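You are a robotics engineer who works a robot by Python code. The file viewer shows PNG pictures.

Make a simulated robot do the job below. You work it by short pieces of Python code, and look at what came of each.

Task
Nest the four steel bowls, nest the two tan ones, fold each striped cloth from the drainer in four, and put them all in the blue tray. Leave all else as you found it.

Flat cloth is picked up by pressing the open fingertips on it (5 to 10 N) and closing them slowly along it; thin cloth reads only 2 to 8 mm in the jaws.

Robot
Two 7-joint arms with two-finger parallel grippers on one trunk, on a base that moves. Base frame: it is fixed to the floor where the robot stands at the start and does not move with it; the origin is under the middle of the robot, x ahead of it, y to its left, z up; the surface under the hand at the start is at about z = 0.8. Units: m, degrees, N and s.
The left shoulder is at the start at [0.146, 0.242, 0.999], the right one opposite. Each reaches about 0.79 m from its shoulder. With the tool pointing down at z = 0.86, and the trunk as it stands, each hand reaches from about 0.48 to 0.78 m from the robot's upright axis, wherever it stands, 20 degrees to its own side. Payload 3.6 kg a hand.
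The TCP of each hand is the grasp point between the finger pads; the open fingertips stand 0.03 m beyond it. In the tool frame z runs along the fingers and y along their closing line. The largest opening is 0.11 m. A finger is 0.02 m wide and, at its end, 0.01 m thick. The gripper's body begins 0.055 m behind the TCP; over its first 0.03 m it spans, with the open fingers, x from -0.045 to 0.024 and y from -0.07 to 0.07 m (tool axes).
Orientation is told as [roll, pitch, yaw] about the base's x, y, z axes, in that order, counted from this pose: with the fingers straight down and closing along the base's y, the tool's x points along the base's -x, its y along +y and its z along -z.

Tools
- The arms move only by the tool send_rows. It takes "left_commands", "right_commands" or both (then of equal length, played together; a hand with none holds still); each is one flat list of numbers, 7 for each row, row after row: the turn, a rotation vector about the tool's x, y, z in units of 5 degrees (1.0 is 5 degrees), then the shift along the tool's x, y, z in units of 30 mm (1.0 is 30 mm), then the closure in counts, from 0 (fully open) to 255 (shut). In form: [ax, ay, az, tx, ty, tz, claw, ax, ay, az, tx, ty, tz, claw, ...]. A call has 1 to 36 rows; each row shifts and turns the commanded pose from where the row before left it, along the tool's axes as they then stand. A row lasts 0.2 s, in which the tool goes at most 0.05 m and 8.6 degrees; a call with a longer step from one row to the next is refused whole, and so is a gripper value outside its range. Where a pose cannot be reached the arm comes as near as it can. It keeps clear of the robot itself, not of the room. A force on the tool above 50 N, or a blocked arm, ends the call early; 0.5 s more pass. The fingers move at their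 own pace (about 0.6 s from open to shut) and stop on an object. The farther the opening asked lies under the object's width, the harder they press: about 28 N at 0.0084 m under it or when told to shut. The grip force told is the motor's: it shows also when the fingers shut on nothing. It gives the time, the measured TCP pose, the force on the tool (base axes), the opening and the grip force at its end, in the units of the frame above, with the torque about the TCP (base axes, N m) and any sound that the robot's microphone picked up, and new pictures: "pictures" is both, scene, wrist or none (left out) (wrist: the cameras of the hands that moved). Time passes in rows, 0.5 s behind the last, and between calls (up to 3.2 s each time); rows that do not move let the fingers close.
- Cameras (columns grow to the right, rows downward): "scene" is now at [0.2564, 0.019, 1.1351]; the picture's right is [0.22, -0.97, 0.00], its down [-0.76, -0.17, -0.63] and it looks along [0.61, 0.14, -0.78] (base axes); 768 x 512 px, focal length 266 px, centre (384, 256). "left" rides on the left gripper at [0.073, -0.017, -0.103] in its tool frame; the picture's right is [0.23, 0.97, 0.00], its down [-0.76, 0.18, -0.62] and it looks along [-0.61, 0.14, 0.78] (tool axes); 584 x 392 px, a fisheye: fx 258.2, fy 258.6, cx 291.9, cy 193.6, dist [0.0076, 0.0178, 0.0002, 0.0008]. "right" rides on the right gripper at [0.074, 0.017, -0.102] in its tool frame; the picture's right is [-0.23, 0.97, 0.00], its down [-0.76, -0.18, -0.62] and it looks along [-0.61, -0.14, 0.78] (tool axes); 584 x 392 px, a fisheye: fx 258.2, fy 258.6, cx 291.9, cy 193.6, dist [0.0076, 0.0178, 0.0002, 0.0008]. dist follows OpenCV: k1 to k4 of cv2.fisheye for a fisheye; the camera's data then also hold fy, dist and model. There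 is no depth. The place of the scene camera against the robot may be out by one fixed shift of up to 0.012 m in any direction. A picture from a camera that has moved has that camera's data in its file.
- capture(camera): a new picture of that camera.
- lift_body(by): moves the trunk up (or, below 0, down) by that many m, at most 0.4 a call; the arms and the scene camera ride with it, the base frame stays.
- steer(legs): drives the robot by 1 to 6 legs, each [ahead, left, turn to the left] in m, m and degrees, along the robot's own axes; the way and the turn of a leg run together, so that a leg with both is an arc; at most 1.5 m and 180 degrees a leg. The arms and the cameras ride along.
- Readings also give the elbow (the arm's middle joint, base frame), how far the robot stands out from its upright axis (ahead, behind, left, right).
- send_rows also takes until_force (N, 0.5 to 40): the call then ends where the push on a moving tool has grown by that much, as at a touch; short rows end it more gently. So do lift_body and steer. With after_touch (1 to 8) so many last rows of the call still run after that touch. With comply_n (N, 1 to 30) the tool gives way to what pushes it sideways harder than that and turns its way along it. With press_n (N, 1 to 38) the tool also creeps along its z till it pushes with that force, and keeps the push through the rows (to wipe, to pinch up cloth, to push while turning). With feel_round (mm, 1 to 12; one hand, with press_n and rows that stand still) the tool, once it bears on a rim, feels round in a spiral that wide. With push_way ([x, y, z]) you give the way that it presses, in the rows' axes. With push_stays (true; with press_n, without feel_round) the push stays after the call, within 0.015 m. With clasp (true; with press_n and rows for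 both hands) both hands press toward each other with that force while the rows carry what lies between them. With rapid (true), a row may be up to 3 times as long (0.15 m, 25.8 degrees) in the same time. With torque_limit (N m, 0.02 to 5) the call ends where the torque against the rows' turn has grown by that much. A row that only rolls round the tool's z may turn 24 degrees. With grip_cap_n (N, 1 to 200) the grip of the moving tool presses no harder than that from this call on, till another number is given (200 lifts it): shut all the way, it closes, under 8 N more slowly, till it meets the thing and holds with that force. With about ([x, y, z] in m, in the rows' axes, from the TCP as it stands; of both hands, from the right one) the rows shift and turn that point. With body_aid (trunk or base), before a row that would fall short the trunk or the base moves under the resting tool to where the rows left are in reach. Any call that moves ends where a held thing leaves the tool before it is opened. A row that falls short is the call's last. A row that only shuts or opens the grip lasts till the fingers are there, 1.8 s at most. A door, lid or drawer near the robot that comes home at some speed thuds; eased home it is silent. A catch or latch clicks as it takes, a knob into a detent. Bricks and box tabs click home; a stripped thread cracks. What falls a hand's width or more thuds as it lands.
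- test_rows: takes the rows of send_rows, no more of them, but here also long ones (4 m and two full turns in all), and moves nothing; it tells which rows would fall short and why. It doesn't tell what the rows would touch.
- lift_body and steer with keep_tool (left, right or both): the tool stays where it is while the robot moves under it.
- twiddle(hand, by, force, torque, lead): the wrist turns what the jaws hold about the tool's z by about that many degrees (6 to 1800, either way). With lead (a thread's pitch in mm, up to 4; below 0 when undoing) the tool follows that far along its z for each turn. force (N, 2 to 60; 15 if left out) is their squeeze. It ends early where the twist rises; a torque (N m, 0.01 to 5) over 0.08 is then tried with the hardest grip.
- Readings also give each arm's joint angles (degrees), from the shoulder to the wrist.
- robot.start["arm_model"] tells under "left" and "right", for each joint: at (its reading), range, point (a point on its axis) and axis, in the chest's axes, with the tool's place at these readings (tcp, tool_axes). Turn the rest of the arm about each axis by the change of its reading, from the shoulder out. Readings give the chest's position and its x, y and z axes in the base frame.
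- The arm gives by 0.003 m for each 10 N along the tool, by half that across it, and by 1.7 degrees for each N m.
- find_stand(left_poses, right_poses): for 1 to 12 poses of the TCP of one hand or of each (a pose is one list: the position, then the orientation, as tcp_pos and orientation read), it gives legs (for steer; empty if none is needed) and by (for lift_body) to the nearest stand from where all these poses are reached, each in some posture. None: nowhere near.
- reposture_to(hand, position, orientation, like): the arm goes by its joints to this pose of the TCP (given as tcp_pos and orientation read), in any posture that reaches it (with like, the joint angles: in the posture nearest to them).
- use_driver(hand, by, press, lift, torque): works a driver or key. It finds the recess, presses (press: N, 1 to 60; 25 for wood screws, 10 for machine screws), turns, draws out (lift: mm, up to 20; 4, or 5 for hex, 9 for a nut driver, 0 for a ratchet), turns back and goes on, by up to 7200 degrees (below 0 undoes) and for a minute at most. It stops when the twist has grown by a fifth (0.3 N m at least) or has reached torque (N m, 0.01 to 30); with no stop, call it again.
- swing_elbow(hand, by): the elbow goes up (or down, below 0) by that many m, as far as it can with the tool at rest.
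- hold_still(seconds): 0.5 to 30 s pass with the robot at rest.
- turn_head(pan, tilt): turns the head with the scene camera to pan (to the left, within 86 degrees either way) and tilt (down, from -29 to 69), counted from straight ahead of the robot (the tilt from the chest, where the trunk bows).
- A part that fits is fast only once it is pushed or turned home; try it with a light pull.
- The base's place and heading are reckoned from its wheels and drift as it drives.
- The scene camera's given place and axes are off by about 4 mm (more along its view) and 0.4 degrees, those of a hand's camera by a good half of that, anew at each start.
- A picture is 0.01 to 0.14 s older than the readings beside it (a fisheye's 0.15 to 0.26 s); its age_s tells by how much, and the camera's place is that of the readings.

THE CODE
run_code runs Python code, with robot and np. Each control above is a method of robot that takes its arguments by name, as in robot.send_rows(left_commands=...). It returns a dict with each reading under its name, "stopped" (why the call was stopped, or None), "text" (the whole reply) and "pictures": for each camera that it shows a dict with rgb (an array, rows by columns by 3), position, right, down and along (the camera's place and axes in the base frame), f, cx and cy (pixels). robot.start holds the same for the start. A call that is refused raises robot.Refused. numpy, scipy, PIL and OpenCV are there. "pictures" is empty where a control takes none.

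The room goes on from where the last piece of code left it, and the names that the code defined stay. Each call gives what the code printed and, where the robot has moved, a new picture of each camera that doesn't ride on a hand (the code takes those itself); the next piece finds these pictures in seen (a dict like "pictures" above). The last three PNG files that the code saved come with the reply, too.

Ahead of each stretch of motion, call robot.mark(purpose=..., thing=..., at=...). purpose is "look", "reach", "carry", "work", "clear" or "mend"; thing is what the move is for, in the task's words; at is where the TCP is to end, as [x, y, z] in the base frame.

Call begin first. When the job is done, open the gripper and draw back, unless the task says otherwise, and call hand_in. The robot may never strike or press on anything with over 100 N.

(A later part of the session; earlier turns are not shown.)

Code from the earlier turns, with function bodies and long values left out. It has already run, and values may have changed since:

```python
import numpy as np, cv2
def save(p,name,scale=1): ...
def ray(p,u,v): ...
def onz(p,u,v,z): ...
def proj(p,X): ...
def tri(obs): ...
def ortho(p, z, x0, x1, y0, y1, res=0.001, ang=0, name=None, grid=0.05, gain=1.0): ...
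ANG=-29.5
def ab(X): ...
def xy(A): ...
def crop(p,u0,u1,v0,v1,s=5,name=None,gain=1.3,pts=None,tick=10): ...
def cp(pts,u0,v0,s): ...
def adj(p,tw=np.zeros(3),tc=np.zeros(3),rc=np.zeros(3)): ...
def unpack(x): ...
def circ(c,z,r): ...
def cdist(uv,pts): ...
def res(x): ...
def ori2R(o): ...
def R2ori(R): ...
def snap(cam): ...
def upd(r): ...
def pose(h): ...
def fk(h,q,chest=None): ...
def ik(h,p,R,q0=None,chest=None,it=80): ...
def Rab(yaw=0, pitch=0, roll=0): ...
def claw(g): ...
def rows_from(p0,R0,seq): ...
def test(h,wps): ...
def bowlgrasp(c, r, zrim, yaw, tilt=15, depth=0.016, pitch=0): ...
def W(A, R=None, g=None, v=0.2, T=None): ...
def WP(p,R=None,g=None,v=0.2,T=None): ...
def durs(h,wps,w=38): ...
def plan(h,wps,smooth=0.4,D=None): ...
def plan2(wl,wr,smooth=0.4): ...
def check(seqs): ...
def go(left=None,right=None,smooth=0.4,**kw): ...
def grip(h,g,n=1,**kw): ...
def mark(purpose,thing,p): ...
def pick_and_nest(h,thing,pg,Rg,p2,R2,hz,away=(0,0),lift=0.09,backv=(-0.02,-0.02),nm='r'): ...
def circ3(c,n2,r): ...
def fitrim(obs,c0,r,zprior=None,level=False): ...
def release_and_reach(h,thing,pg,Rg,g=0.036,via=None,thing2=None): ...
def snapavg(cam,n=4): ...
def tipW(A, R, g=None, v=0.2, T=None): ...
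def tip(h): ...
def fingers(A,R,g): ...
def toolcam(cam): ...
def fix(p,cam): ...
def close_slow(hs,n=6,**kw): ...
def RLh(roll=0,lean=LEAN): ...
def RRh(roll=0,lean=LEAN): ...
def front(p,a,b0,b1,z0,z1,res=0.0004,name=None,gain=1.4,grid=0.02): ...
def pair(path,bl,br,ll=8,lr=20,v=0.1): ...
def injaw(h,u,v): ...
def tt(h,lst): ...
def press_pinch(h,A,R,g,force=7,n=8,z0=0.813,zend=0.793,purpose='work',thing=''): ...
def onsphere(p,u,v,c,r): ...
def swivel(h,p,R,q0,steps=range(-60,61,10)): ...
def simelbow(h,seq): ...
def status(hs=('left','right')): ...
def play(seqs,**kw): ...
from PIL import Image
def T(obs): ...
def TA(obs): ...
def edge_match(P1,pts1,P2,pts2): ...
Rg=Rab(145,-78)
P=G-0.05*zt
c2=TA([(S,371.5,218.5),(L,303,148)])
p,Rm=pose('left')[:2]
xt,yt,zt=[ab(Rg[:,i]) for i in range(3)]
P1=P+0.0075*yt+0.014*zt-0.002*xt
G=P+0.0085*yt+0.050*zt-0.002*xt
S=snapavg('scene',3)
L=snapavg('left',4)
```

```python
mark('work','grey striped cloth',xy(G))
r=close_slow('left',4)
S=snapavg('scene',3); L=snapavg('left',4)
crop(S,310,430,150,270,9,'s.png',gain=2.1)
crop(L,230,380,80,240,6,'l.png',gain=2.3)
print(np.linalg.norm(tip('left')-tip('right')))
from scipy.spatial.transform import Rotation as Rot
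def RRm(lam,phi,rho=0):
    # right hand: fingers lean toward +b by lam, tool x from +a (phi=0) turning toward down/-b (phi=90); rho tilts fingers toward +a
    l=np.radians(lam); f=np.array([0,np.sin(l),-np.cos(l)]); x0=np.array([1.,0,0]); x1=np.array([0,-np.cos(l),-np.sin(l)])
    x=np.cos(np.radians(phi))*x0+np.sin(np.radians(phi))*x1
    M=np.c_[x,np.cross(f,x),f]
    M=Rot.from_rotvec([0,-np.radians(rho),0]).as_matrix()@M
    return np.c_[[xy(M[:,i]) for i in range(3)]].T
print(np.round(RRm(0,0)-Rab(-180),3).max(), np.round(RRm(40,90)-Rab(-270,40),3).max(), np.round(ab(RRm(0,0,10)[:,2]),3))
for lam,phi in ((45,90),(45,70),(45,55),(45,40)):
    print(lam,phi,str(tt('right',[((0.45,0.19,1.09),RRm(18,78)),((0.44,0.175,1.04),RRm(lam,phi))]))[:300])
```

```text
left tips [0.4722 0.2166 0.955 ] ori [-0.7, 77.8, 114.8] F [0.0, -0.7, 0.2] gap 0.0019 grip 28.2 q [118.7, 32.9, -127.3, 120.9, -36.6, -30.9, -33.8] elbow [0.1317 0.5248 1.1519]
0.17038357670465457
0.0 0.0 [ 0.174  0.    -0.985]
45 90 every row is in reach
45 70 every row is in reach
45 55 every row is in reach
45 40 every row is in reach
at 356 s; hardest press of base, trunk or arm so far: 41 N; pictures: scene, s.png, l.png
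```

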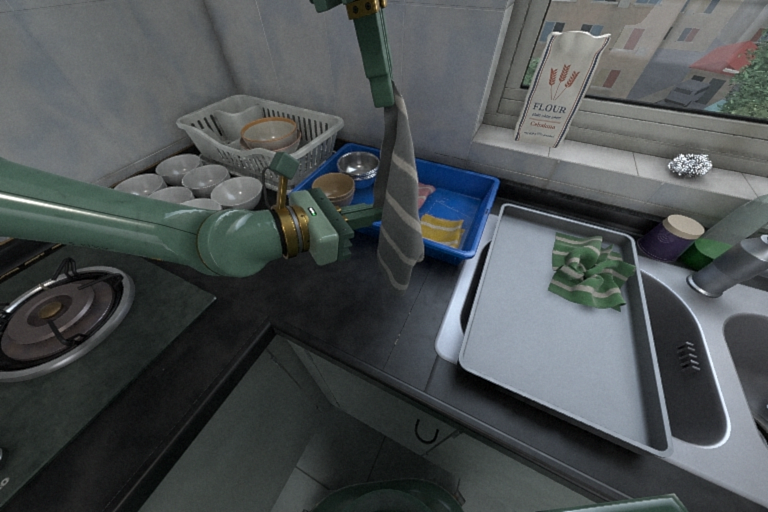

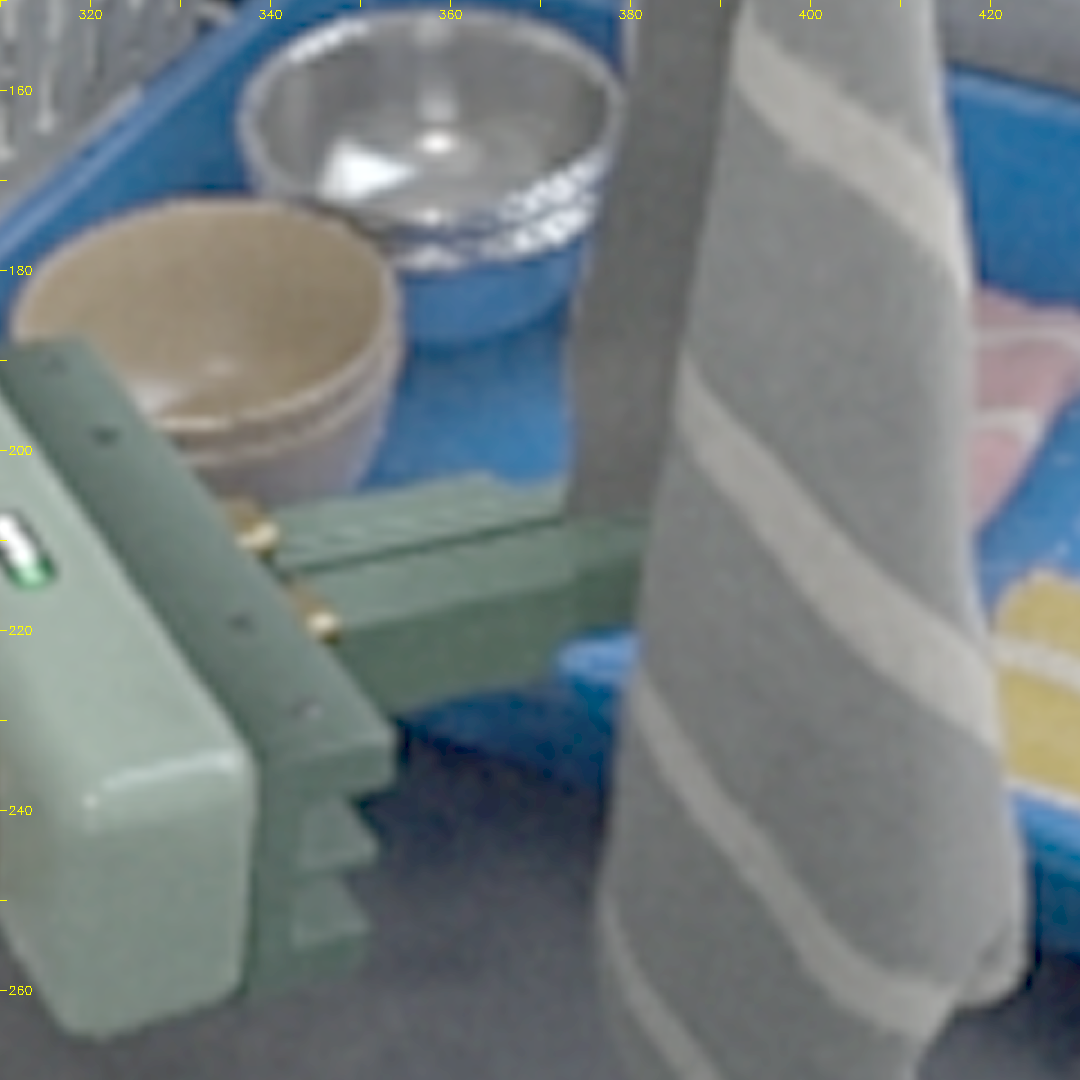

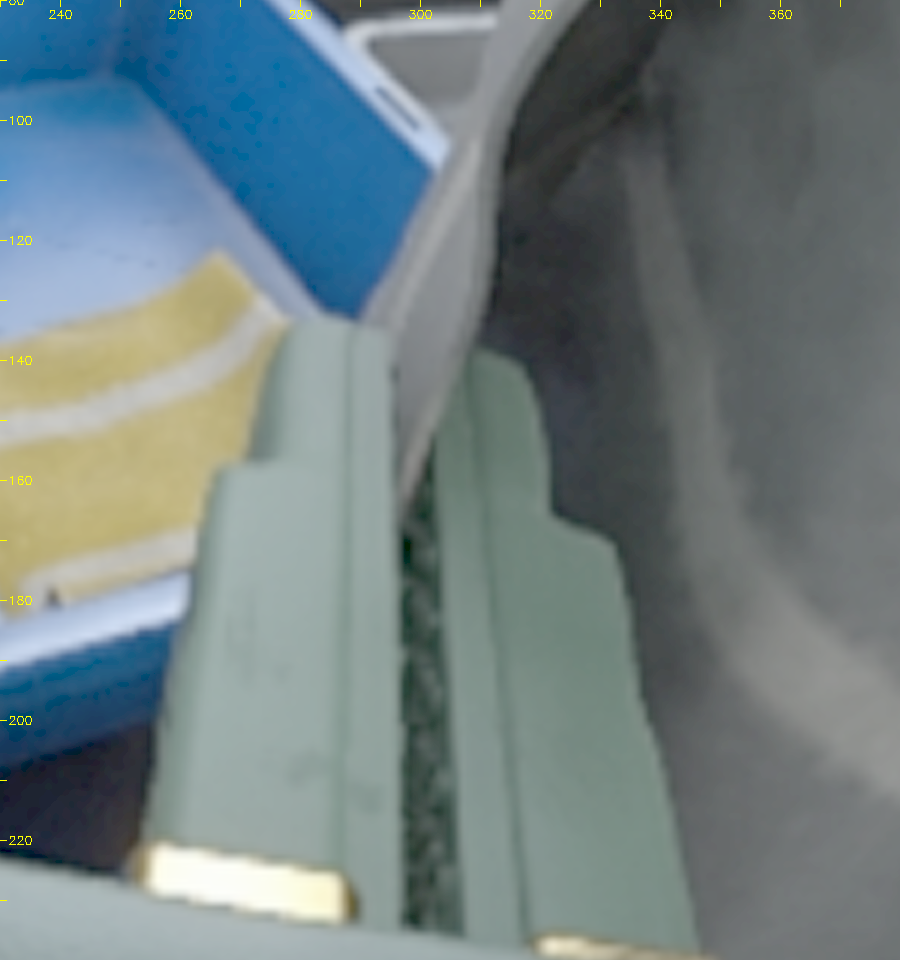

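```python
bl,br=0.352,0.189
mark('work','grey striped cloth',xy((0.44,bl,1.045)))
wl=[tipW((0.458,0.285,1.02),Rab(120,-50),None,T=1.5),tipW((0.44,bl,1.045),RLh(0,8),None,T=1.7)]
wr=[tipW((0.45,0.198,1.115),RRm(16,80),None,T=1.5),tipW((0.44,br,1.063),RRm(45,80),None,T=1.7)]
r=go(left=wl,right=wr)
```

```text
left tips [0.4394 0.3505 1.0448] ori [0.1, 8.0, 60.4] F [-2.7, -5.2, -0.7] gap 0.0019 grip 28.2 q [139.7, 17.8, -118.1, 75.6, -76.4, 100.4, -103.7] elbow [0.1575 0.4487 1.2669]
right tips [0.4406 0.1901 1.0637] ori [-9.8, -45.0, 74.5] F [2.3, 4.3, 0.3] gap 0.0019 grip 25.8 q [87.1, 37.9, -44.4, 126.4, -128.6, 100.5, 160.2] elbow [ 0.5169 -0.1867  1.0442]
  rows 18 err [-0.0012 -0.001  -0.0002] 0.2 chest [0.0847, -0.0002, 1.1021]
  rows 18 err [0.001  0.0003 0.0004] 0.9 chest [0.0847, -0.0002, 1.1021]
at 361 s; hardest press of base, trunk or arm so far: 41 N; pictures: scene
```

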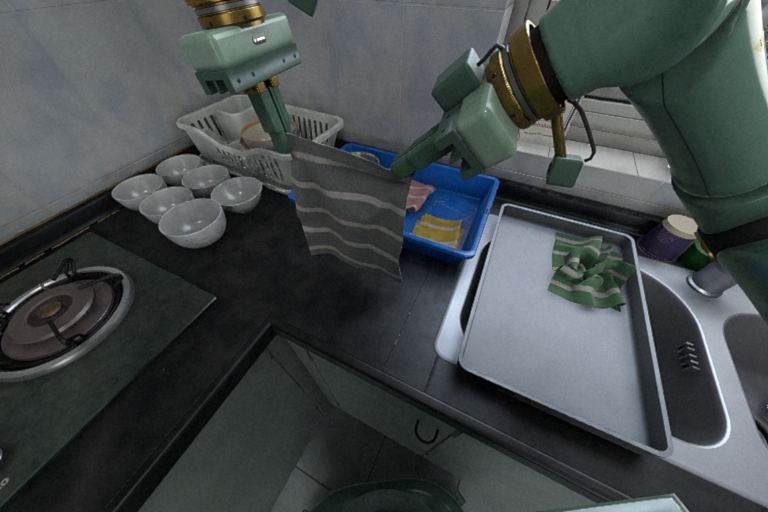

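```python
S=snapavg('scene',3); L=snapavg('left',3); Rr=snapavg('right',3)
crop(S,250,480,90,330,4,'s.png',gain=2.0)
crop(L,220,380,0,190,5,'l.png',gain=2.0)
Image.fromarray(Rr['rgb']).resize((1168,784),Image.LANCZOS).save('r.png')
status()
```

```text
left tips [0.4394 0.3505 1.0448] ori [0.1, 8.0, 60.4] F [-2.7, -5.2, -0.7] gap 0.0019 grip 28.2 q [139.7, 17.8, -118.1, 75.6, -76.4, 100.4, -103.7] elbow [0.1575 0.4487 1.2669]
right tips [0.4406 0.1901 1.0637] ori [-9.8, -45.0, 74.5] F [2.3, 4.3, 0.3] gap 0.0019 grip 25.8 q [87.1, 37.9, -44.4, 126.4, -128.6, 100.5, 160.2] elbow [ 0.5169 -0.1867  1.0442]
at 363 s; hardest press of base, trunk or arm so far: 41 N; pictures: s.png, l.png, r.png
```

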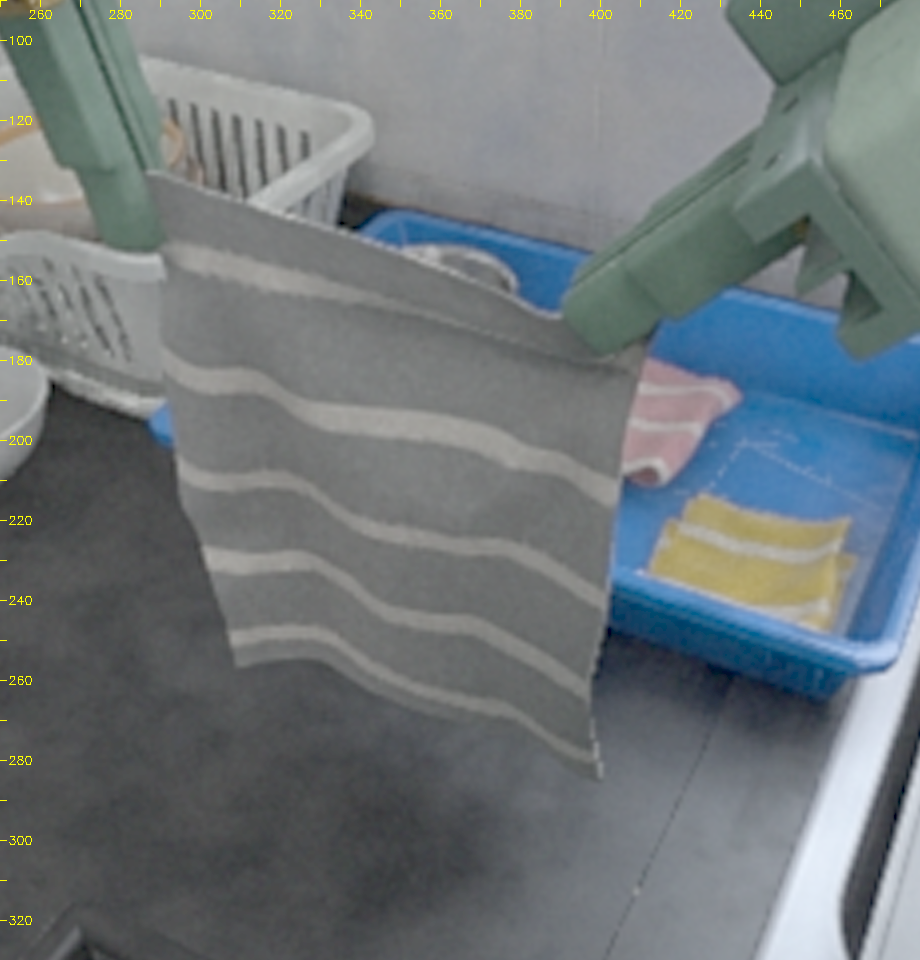

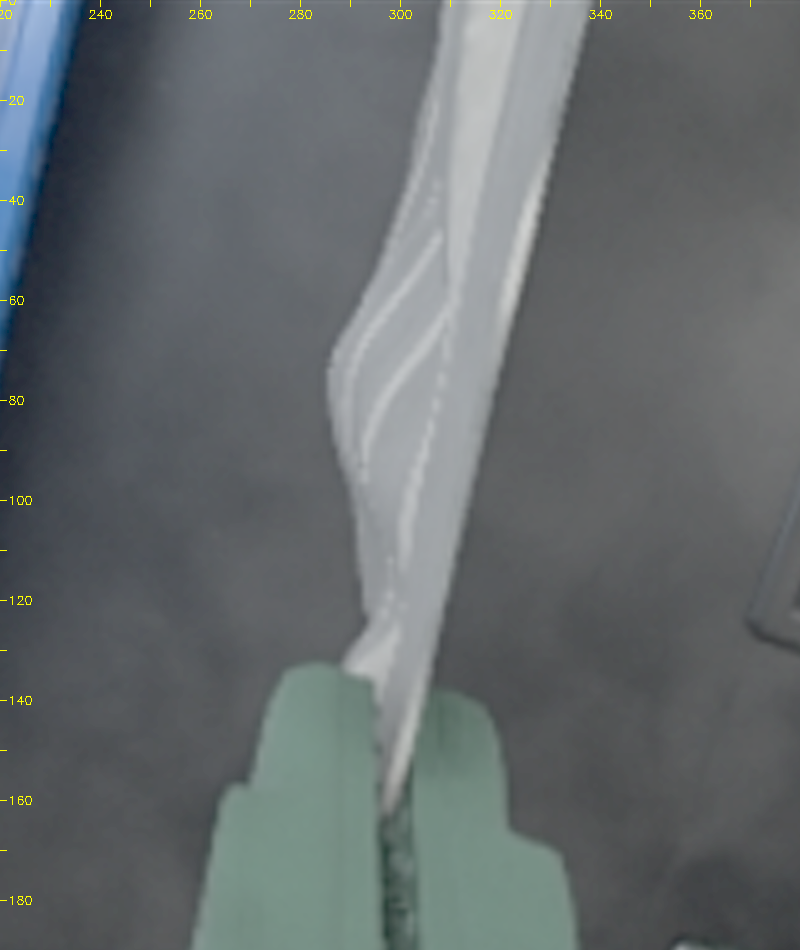

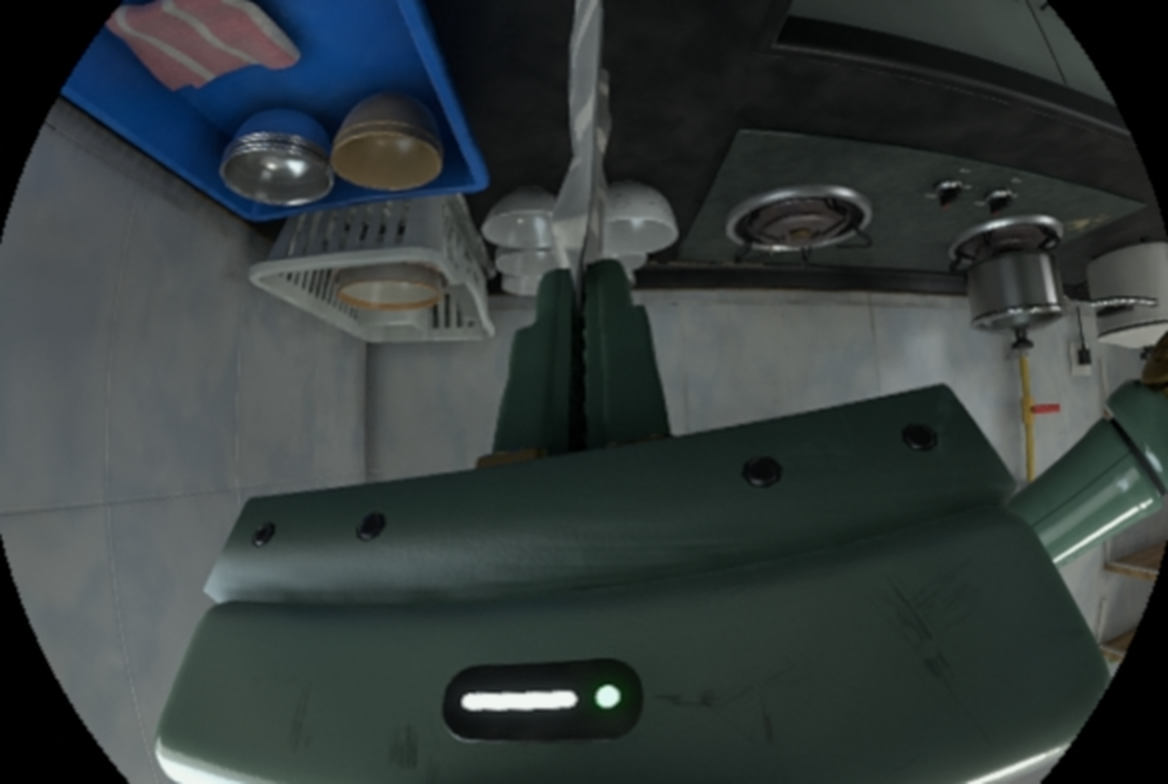

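```python
for (u,v) in ((309,256.5),(330,254),(355,267),(378,271),(400.5,285)):
    print((u,v),[np.round(ab(onz(S,u,v,z))[:2],3).tolist() for z in (0.82,0.83,0.84,0.85)])
TA([(S,329,254),(L,285.5,78)])
bl,br=0.350,0.193
# (a, z_left, roll_left, dz_right, da_right, lam, phi, rho)
LP=[(0.385,1.035,0,0.018,0,45,78,0),(0.345,1.008,3,0.018,0,45,74,2),(0.358,0.985,5,0.018,0,44,70,3),(0.415,0.935,8,0.017,0,42,62,5),(0.468,0.893,10,0.016,0,40,55,6)]
FP=[(0.435,0.876,12,0.012,-0.006,36,38,4),(0.40,0.842,15,0.005,-0.015,32,20,2),(0.378,0.816,15,0.0,-0.022,30,8,0)]
def ways(Pth,v=0.07):
    wl=[tipW((a,bl,z),RLh(ro,8),None,v=v) for a,z,ro,dz,da,lam,phi,rho in Pth]
    wr=[tipW((a+da,br,z+dz),RRm(lam,phi,rho),None,v=v) for a,z,ro,dz,da,lam,phi,rho in Pth]
    return wl,wr
print(tt('right',[((a+da,br,z+dz),RRm(lam,phi,rho)) for a,z,ro,dz,da,lam,phi,rho in LP+FP]))
print(tt('left',[((a,bl,z),RLh(ro,8)) for a,z,ro,dz,da,lam,phi,rho in LP+FP]))
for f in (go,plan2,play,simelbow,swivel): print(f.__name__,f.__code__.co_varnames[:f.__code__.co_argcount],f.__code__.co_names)
```

```text
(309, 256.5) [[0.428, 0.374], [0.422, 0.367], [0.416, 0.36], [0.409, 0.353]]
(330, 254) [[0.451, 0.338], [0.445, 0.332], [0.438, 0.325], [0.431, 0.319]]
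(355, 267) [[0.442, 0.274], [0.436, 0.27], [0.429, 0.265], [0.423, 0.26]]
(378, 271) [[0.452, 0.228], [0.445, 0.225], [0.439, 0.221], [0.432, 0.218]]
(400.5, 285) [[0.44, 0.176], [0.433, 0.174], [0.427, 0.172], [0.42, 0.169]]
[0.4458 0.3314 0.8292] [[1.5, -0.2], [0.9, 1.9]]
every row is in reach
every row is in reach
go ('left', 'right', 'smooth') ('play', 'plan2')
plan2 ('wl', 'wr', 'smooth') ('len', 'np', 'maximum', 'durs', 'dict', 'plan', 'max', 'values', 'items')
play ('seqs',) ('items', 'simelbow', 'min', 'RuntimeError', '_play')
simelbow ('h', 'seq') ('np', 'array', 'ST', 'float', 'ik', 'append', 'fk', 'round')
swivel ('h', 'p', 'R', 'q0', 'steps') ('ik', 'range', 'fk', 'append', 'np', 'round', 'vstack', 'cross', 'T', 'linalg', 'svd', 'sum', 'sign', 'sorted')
at 363 s; hardest press of base, trunk or arm so far: 41 N; pictures: scene
```

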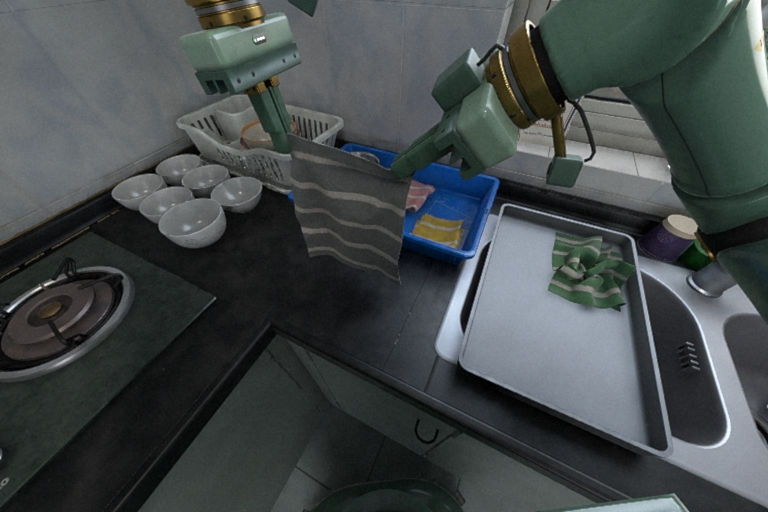

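```python
wl,wr=ways(LP+FP)
sq=plan2(wl,wr,0.4)
for h in sq:
    e=simelbow(h,sq[h]); print(h,len(sq[h]),e if not isinstance(e,tuple) else e)
print(sq['right'][0])
```

```text
left 32 (array([1.27, 1.27, 1.27, 1.27, 1.27, 1.27, 1.27, 1.26, 1.26, 1.25, 1.25, 1.24, 1.24, 1.23, 1.23, 1.22, 1.21, 1.21, 1.2 , 1.2 , 1.19, 1.19, 1.19, 1.19, 1.19,
       1.18, 1.18, 1.18, 1.17, 1.17, 1.17, 1.17]), array([ 122.,   35., -127.,  114., -105.,   51.,  -58.]))
right 32 (array([1.04, 1.04, 1.04, 1.05, 1.05, 1.05, 1.04, 1.03, 1.03, 1.02, 1.02, 1.01, 1.01, 1.01, 1.  , 1.  , 1.  , 1.  , 0.99, 0.99, 0.99, 0.99, 1.  , 1.  , 1.  ,
       1.  , 0.99, 0.99, 0.99, 0.99, 0.99, 0.98]), array([  79.,   34.,  -85.,  132., -154.,   86.,  110.]))
(array([ 0.4636, -0.0684,  1.0839]), array([[-0.1871, -0.9178,  0.3501],
       [-0.6829,  0.3777,  0.6253],
       [-0.7062, -0.1221, -0.6974]]), np.float64(0.0))
at 363 s; hardest press of base, trunk or arm so far: 41 N; pictures: none, as the robot has not moved
```

```python
LP=[(0.385,1.041,0,0.018,0,45,78,0),(0.343,1.026,3,0.018,0,45,74,2),(0.351,1.004,5,0.018,0,44,70,3),(0.415,0.945,8,0.017,0,42,62,5),(0.470,0.893,10,0.016,0,40,55,6)]
wl,wr=ways(LP)
mark('work','grey striped cloth',xy((0.47,bl,0.893)))
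r=go(left=wl,right=wr)
S=snapavg('scene',3); L=snapavg('left',4); Rr=snapavg('right',4)
crop(S,240,460,170,370,5,'s.png',gain=2.2)
crop(L,230,480,0,220,4,'l.png',gain=2.2)
Image.fromarray(Rr['rgb']).resize((1168,784),Image.LANCZOS).save('r.png')
```

```text
left tips [0.4709 0.3505 0.8929] ori [-10.2, 7.7, 58.8] F [-2.8, -5.2, -0.7] gap 0.0019 grip 28.1 q [124.0, 21.5, -119.6, 86.5, -84.1, 68.5, -84.4] elbow [0.1742 0.48   1.1929]
right tips [0.4701 0.1919 0.9096] ori [-30.8, -27.6, 105.5] F [2.1, 4.6, 0.5] gap 0.0019 grip 25.8 q [75.9, 44.4, -63.2, 126.7, -140.8, 81.9, 135.3] elbow [ 0.4982 -0.225   1.0012]
  rows 23 err [ 0.0009 -0.0001 -0.0001] 0.4 chest [0.0839, -0.0001, 1.1045]
  rows 23 err [-0.0005 -0.001   0.0005] 0.1 chest [0.0839, -0.0001, 1.1045]
at 368 s; hardest press of base, trunk or arm so far: 41 N; pictures: scene, s.png, l.png, r.png
```

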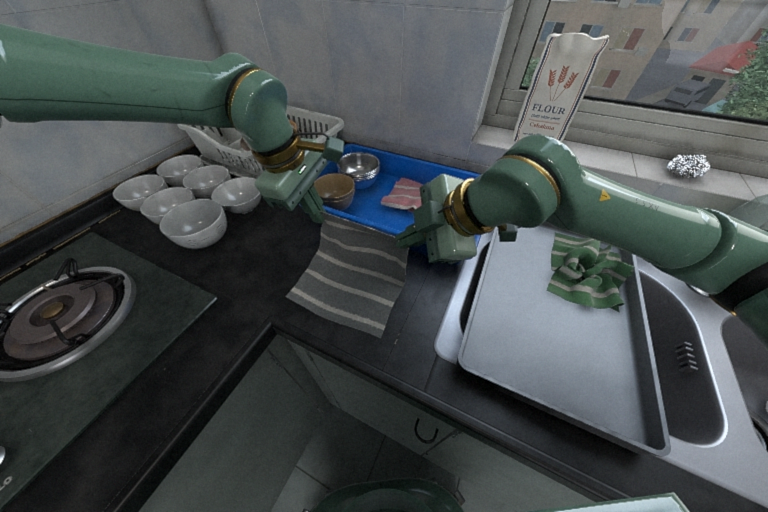

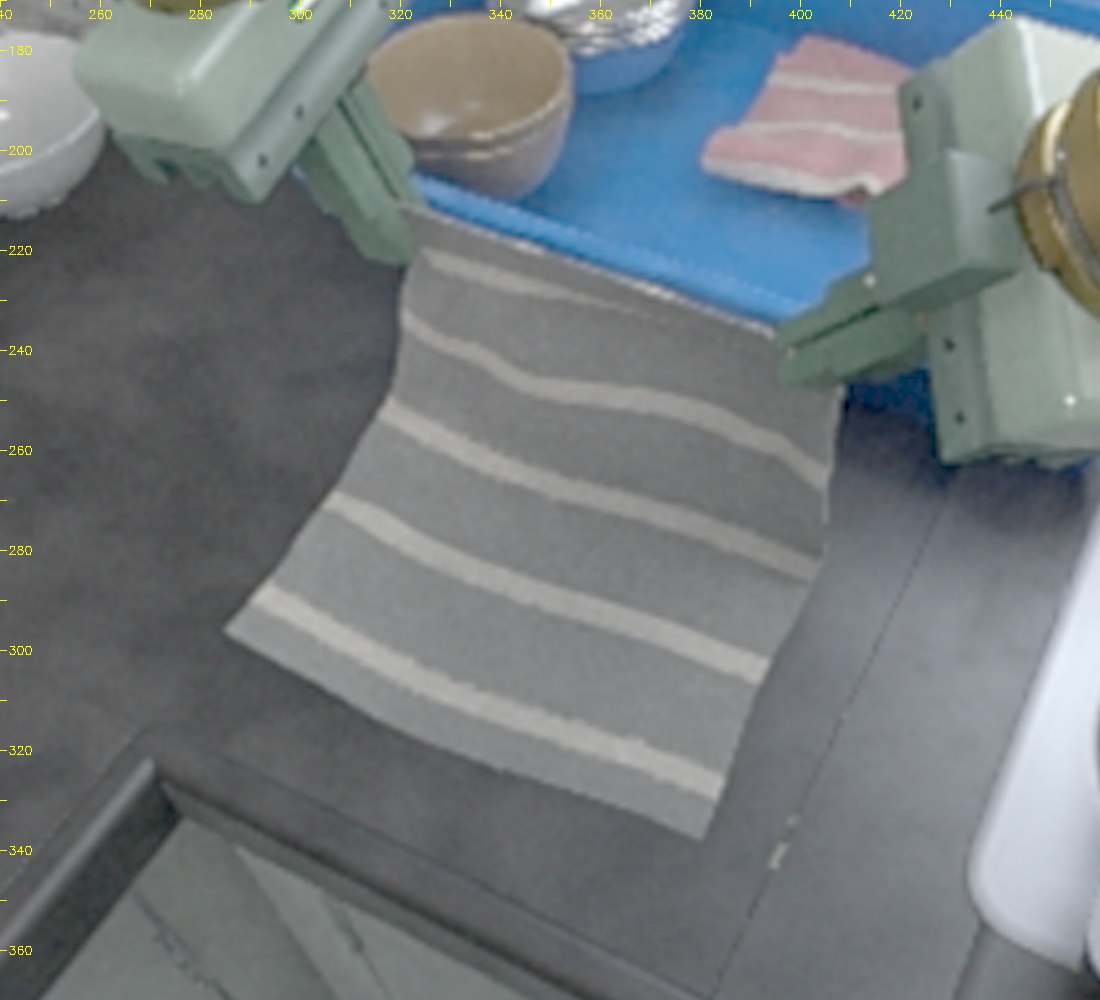

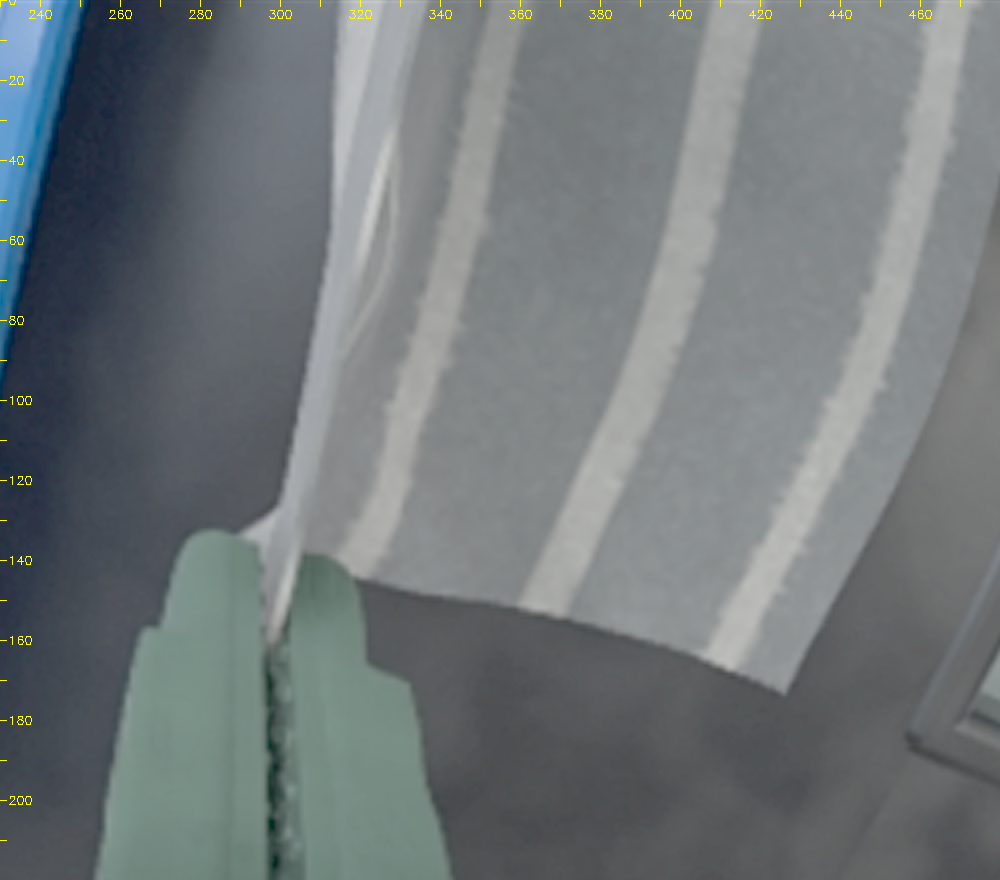

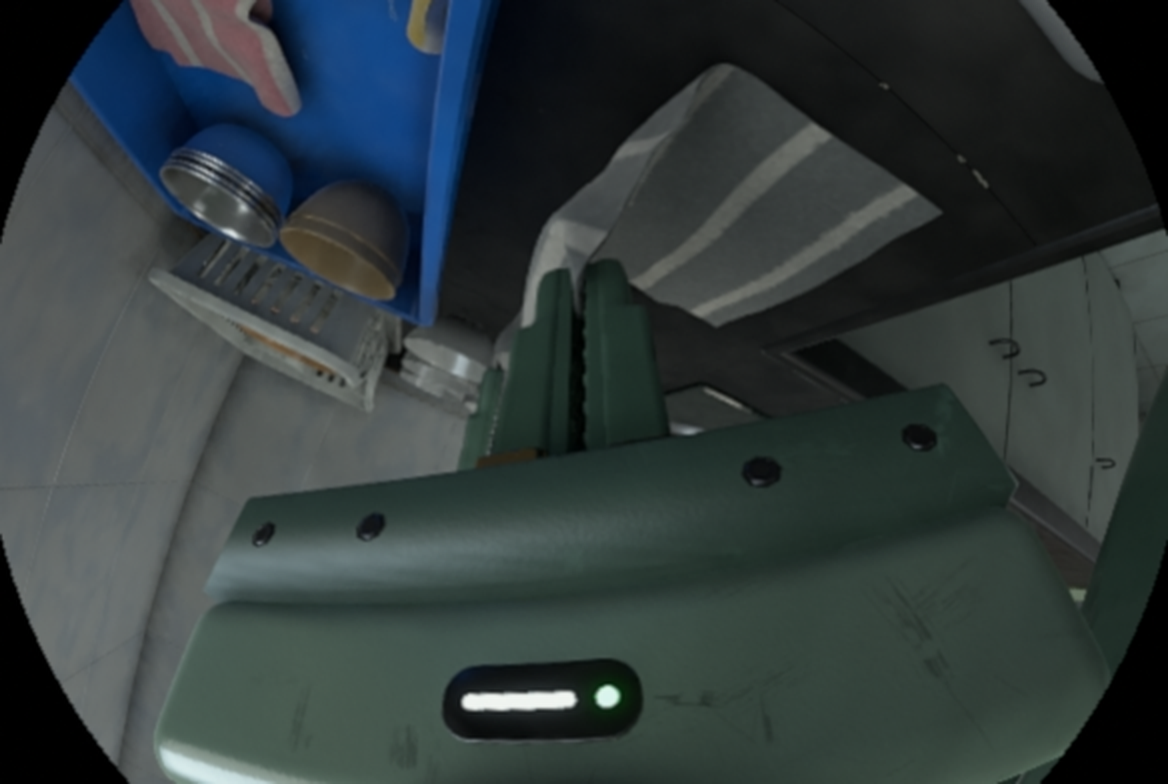

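```python
for nm,p,u,v in (('L',L,426,173.5),('R',Rr,471.5,106.5),('S-L',S,284.5,296),('S-R',S,381,338),('Lmid',L,474,60),('Smid',S,330,320),('Redge',Rr,364,33),('Ledge',L,318,144)):
    print(nm,np.round(ab(onz(p,u,v,0.802)),4))
TA([(S,284.5,296),(L,426,173.5)]);TA([(S,381,338),(Rr,471.5,106.5)])
```

```text
L [0.344  0.3673 0.802 ]
R [0.3404 0.1717 0.802 ]
S-L [0.3377 0.3725 0.802 ]
S-R [0.3379 0.1691 0.802 ]
Lmid [0.3401 0.2473 0.802 ]
Smid [0.3307 0.2663 0.802 ]
Redge [0.4555 0.1771 0.802 ]
Ledge [0.4562 0.3709 0.802 ]
[0.3399 0.3717 0.7977] [[1.7, 0.4], [0.3, 3.2]]
[0.3391 0.1709 0.8007] [[-0.6, -0.7], [1.5, -0.6]]
at 368 s; hardest press of base, trunk or arm so far: 41 N; pictures: none, as the robot has not moved
```

```python
bl,br=0.355,0.202
FP=[(0.436,0.879,12,0.012,-0.005,36,38,4),(0.396,0.844,15,0.005,-0.014,32,20,2),(0.369,0.816,15,0.0,-0.020,30,8,0)]
wl,wr=ways(FP,v=0.06)
mark('work','grey striped cloth',xy((0.369,bl,0.816)))
r=go(left=wl,right=wr)
S=snapavg('scene',3); L=snapavg('left',4); Rr=snapavg('right',4)
crop(S,240,460,190,390,5,'s.png',gain=2.2)
crop(L,170,420,0,220,4,'l.png',gain=2.0)
crop(Rr,150,430,0,220,4,'r.png',gain=2.0)
```

```text
left tips [0.3694 0.3547 0.8152] ori [-15.0, 7.8, 58.5] F [-1.3, -1.8, -0.1] gap 0.0019 grip 28.4 q [122.5, 37.0, -128.0, 115.2, -105.7, 51.1, -58.1] elbow [0.1092 0.5341 1.168 ]
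right tips [0.3493 0.199  0.8153] ori [-29.2, -3.8, 143.5] F [0.6, 1.3, -0.4] gap 0.0019 grip 25.8 q [80.7, 31.8, -87.9, 131.4, -154.5, 85.6, 113.0] elbow [ 0.5027 -0.1533  0.992 ]
  rows 15 err [ 0.0003 -0.0005 -0.0008] 0.2 chest [0.0844, -0.0, 1.1037]
  rows 15 err [-0.0011 -0.0025 -0.0006] 0.6 chest [0.0844, -0.0, 1.1037]
at 371 s; hardest press of base, trunk or arm so far: 41 N; pictures: scene, s.png, l.png, r.png
```

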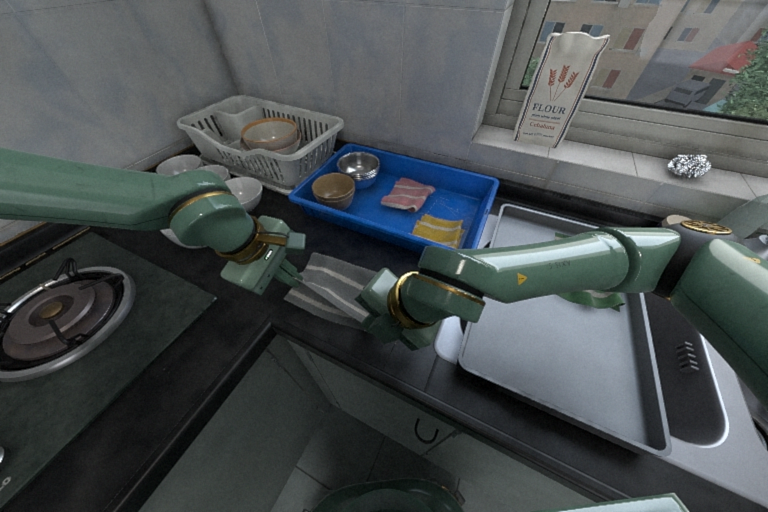

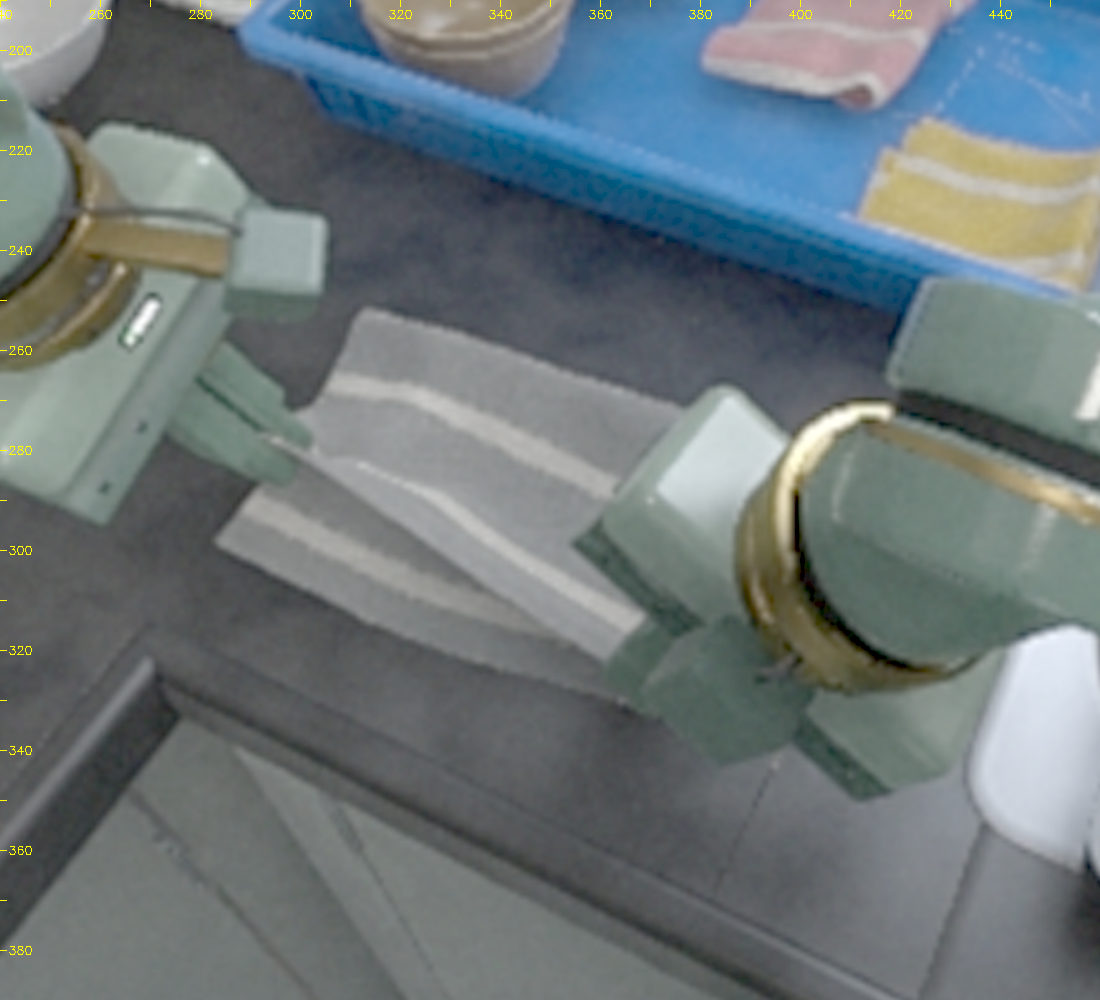

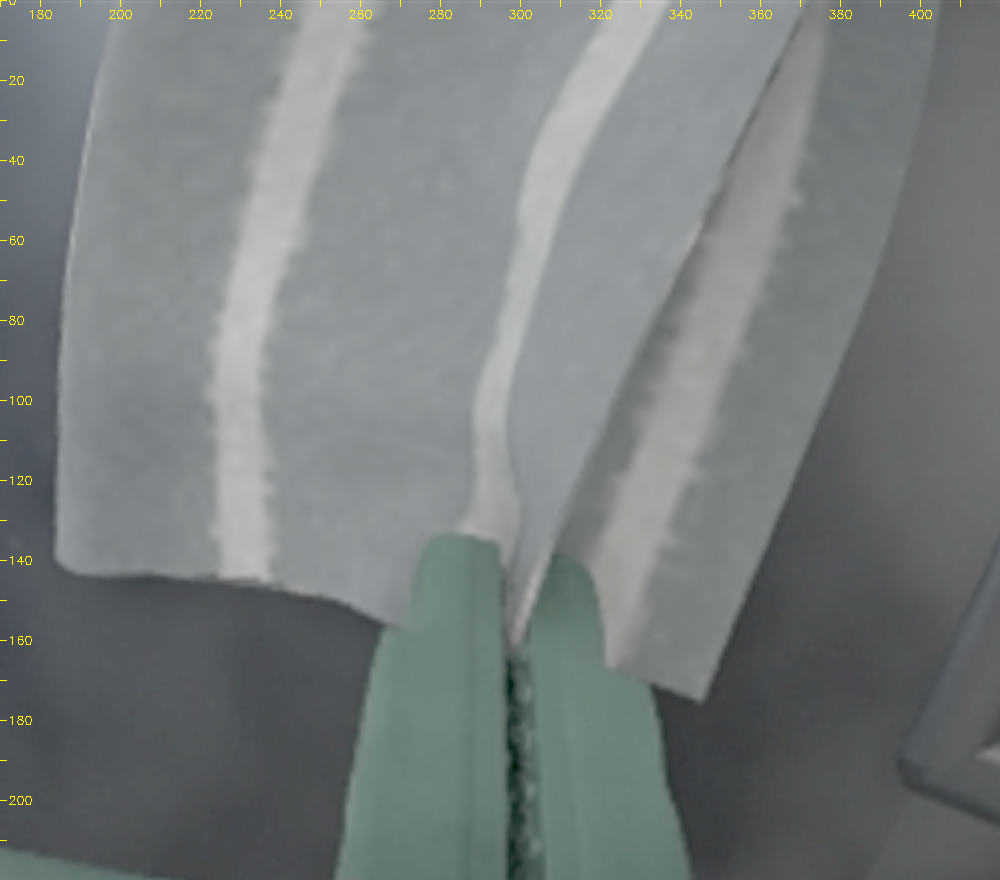

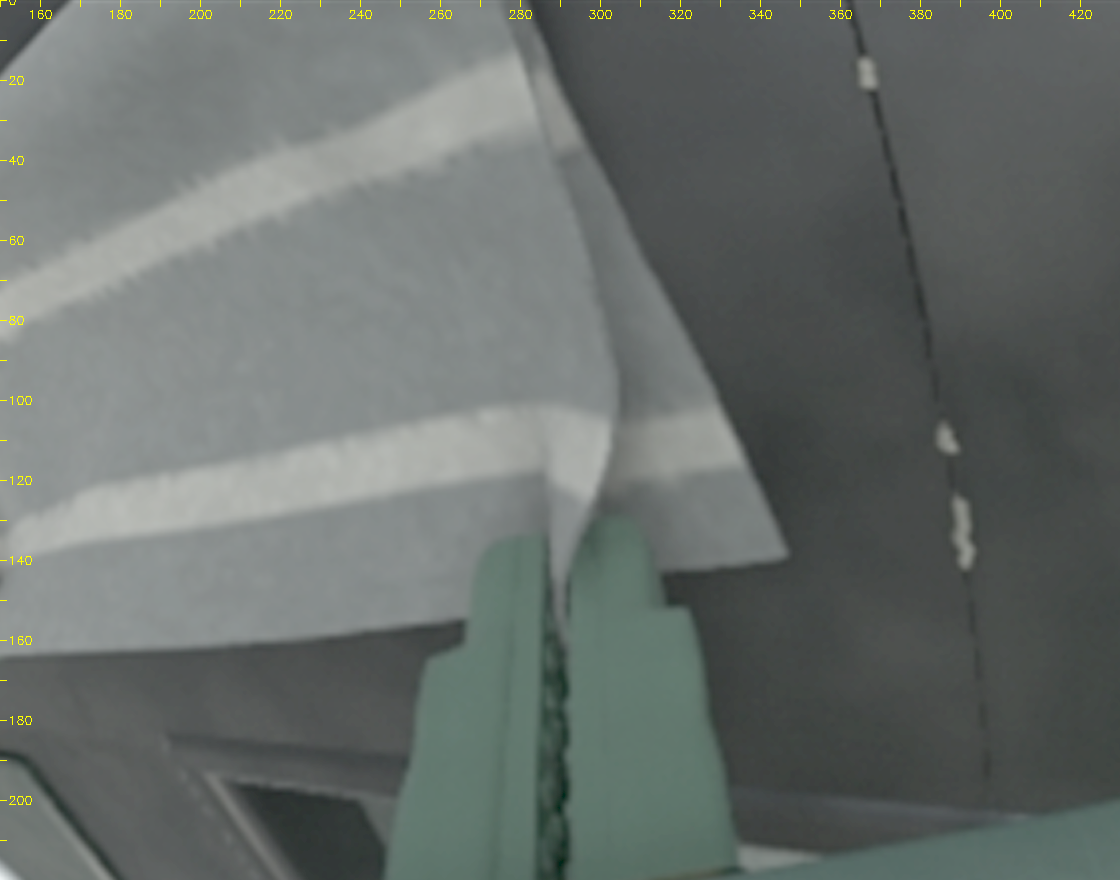

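```python
mark('clear','grey striped cloth',xy((0.41,0.42,0.975)))
wl=[tipW((0.369,bl,0.816),RLh(15,8),0.02,T=0.4),tipW((0.339,bl+0.002,0.832),RLh(15,8),0.02,T=0.6),tipW((0.338,bl+0.012,0.875),RLh(10,14),0.025,T=0.5),tipW((0.41,0.42,0.975),Rab(90,-50),0.03,T=1.6)]
wr=[tipW((0.349,br,0.819),RRm(30,8),0.018,T=0.4),tipW((0.349,br-0.032,0.836),RRm(28,6),0.018,T=0.6),tipW((0.355,br-0.03,0.878),RRm(20,3),0.025,T=0.5),tipW((0.375,0.262,0.91),Rab(-180),0.06,T=1.6)]
r=go(left=wl,right=wr)
S=snapavg('scene',3); Rr=snapavg('right',4)
crop(S,240,460,190,390,5,'s.png',gain=2.2)
ortho(Rr,0.805,0.30,0.50,0.13,0.41,res=0.0003,ang=ANG,name='o.png',gain=1.7)
```

```text
left tips [0.4089 0.4208 0.9761] ori [-0.3, 50.2, 60.6] F [0.0, -0.3, 0.1] gap 0.0309 grip 0.1 q [116.4, 35.0, -112.6, 61.3, -58.5, 108.8, -135.0] elbow [0.1254 0.5295 1.149 ]
right tips [0.3754 0.2626 0.9098] ori [0.1, -0.3, 150.6] F [-0.4, 0.4, -0.3] gap 0.0603 grip 0.0 q [108.0, 5.6, -89.4, 93.2, -121.0, 110.5, 81.3] elbow [ 0.4808 -0.0071  1.1239]
  rows 18 err [-0.0007  0.0013  0.001 ] 0.4 chest [0.0847, 0.0002, 1.1032]
  rows 18 err [ 0.0008  0.0003 -0.0002] 0.3 chest [0.0847, 0.0002, 1.1032]
at 375 s; hardest press of base, trunk or arm so far: 41 N; pictures: scene, s.png, o.png
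```

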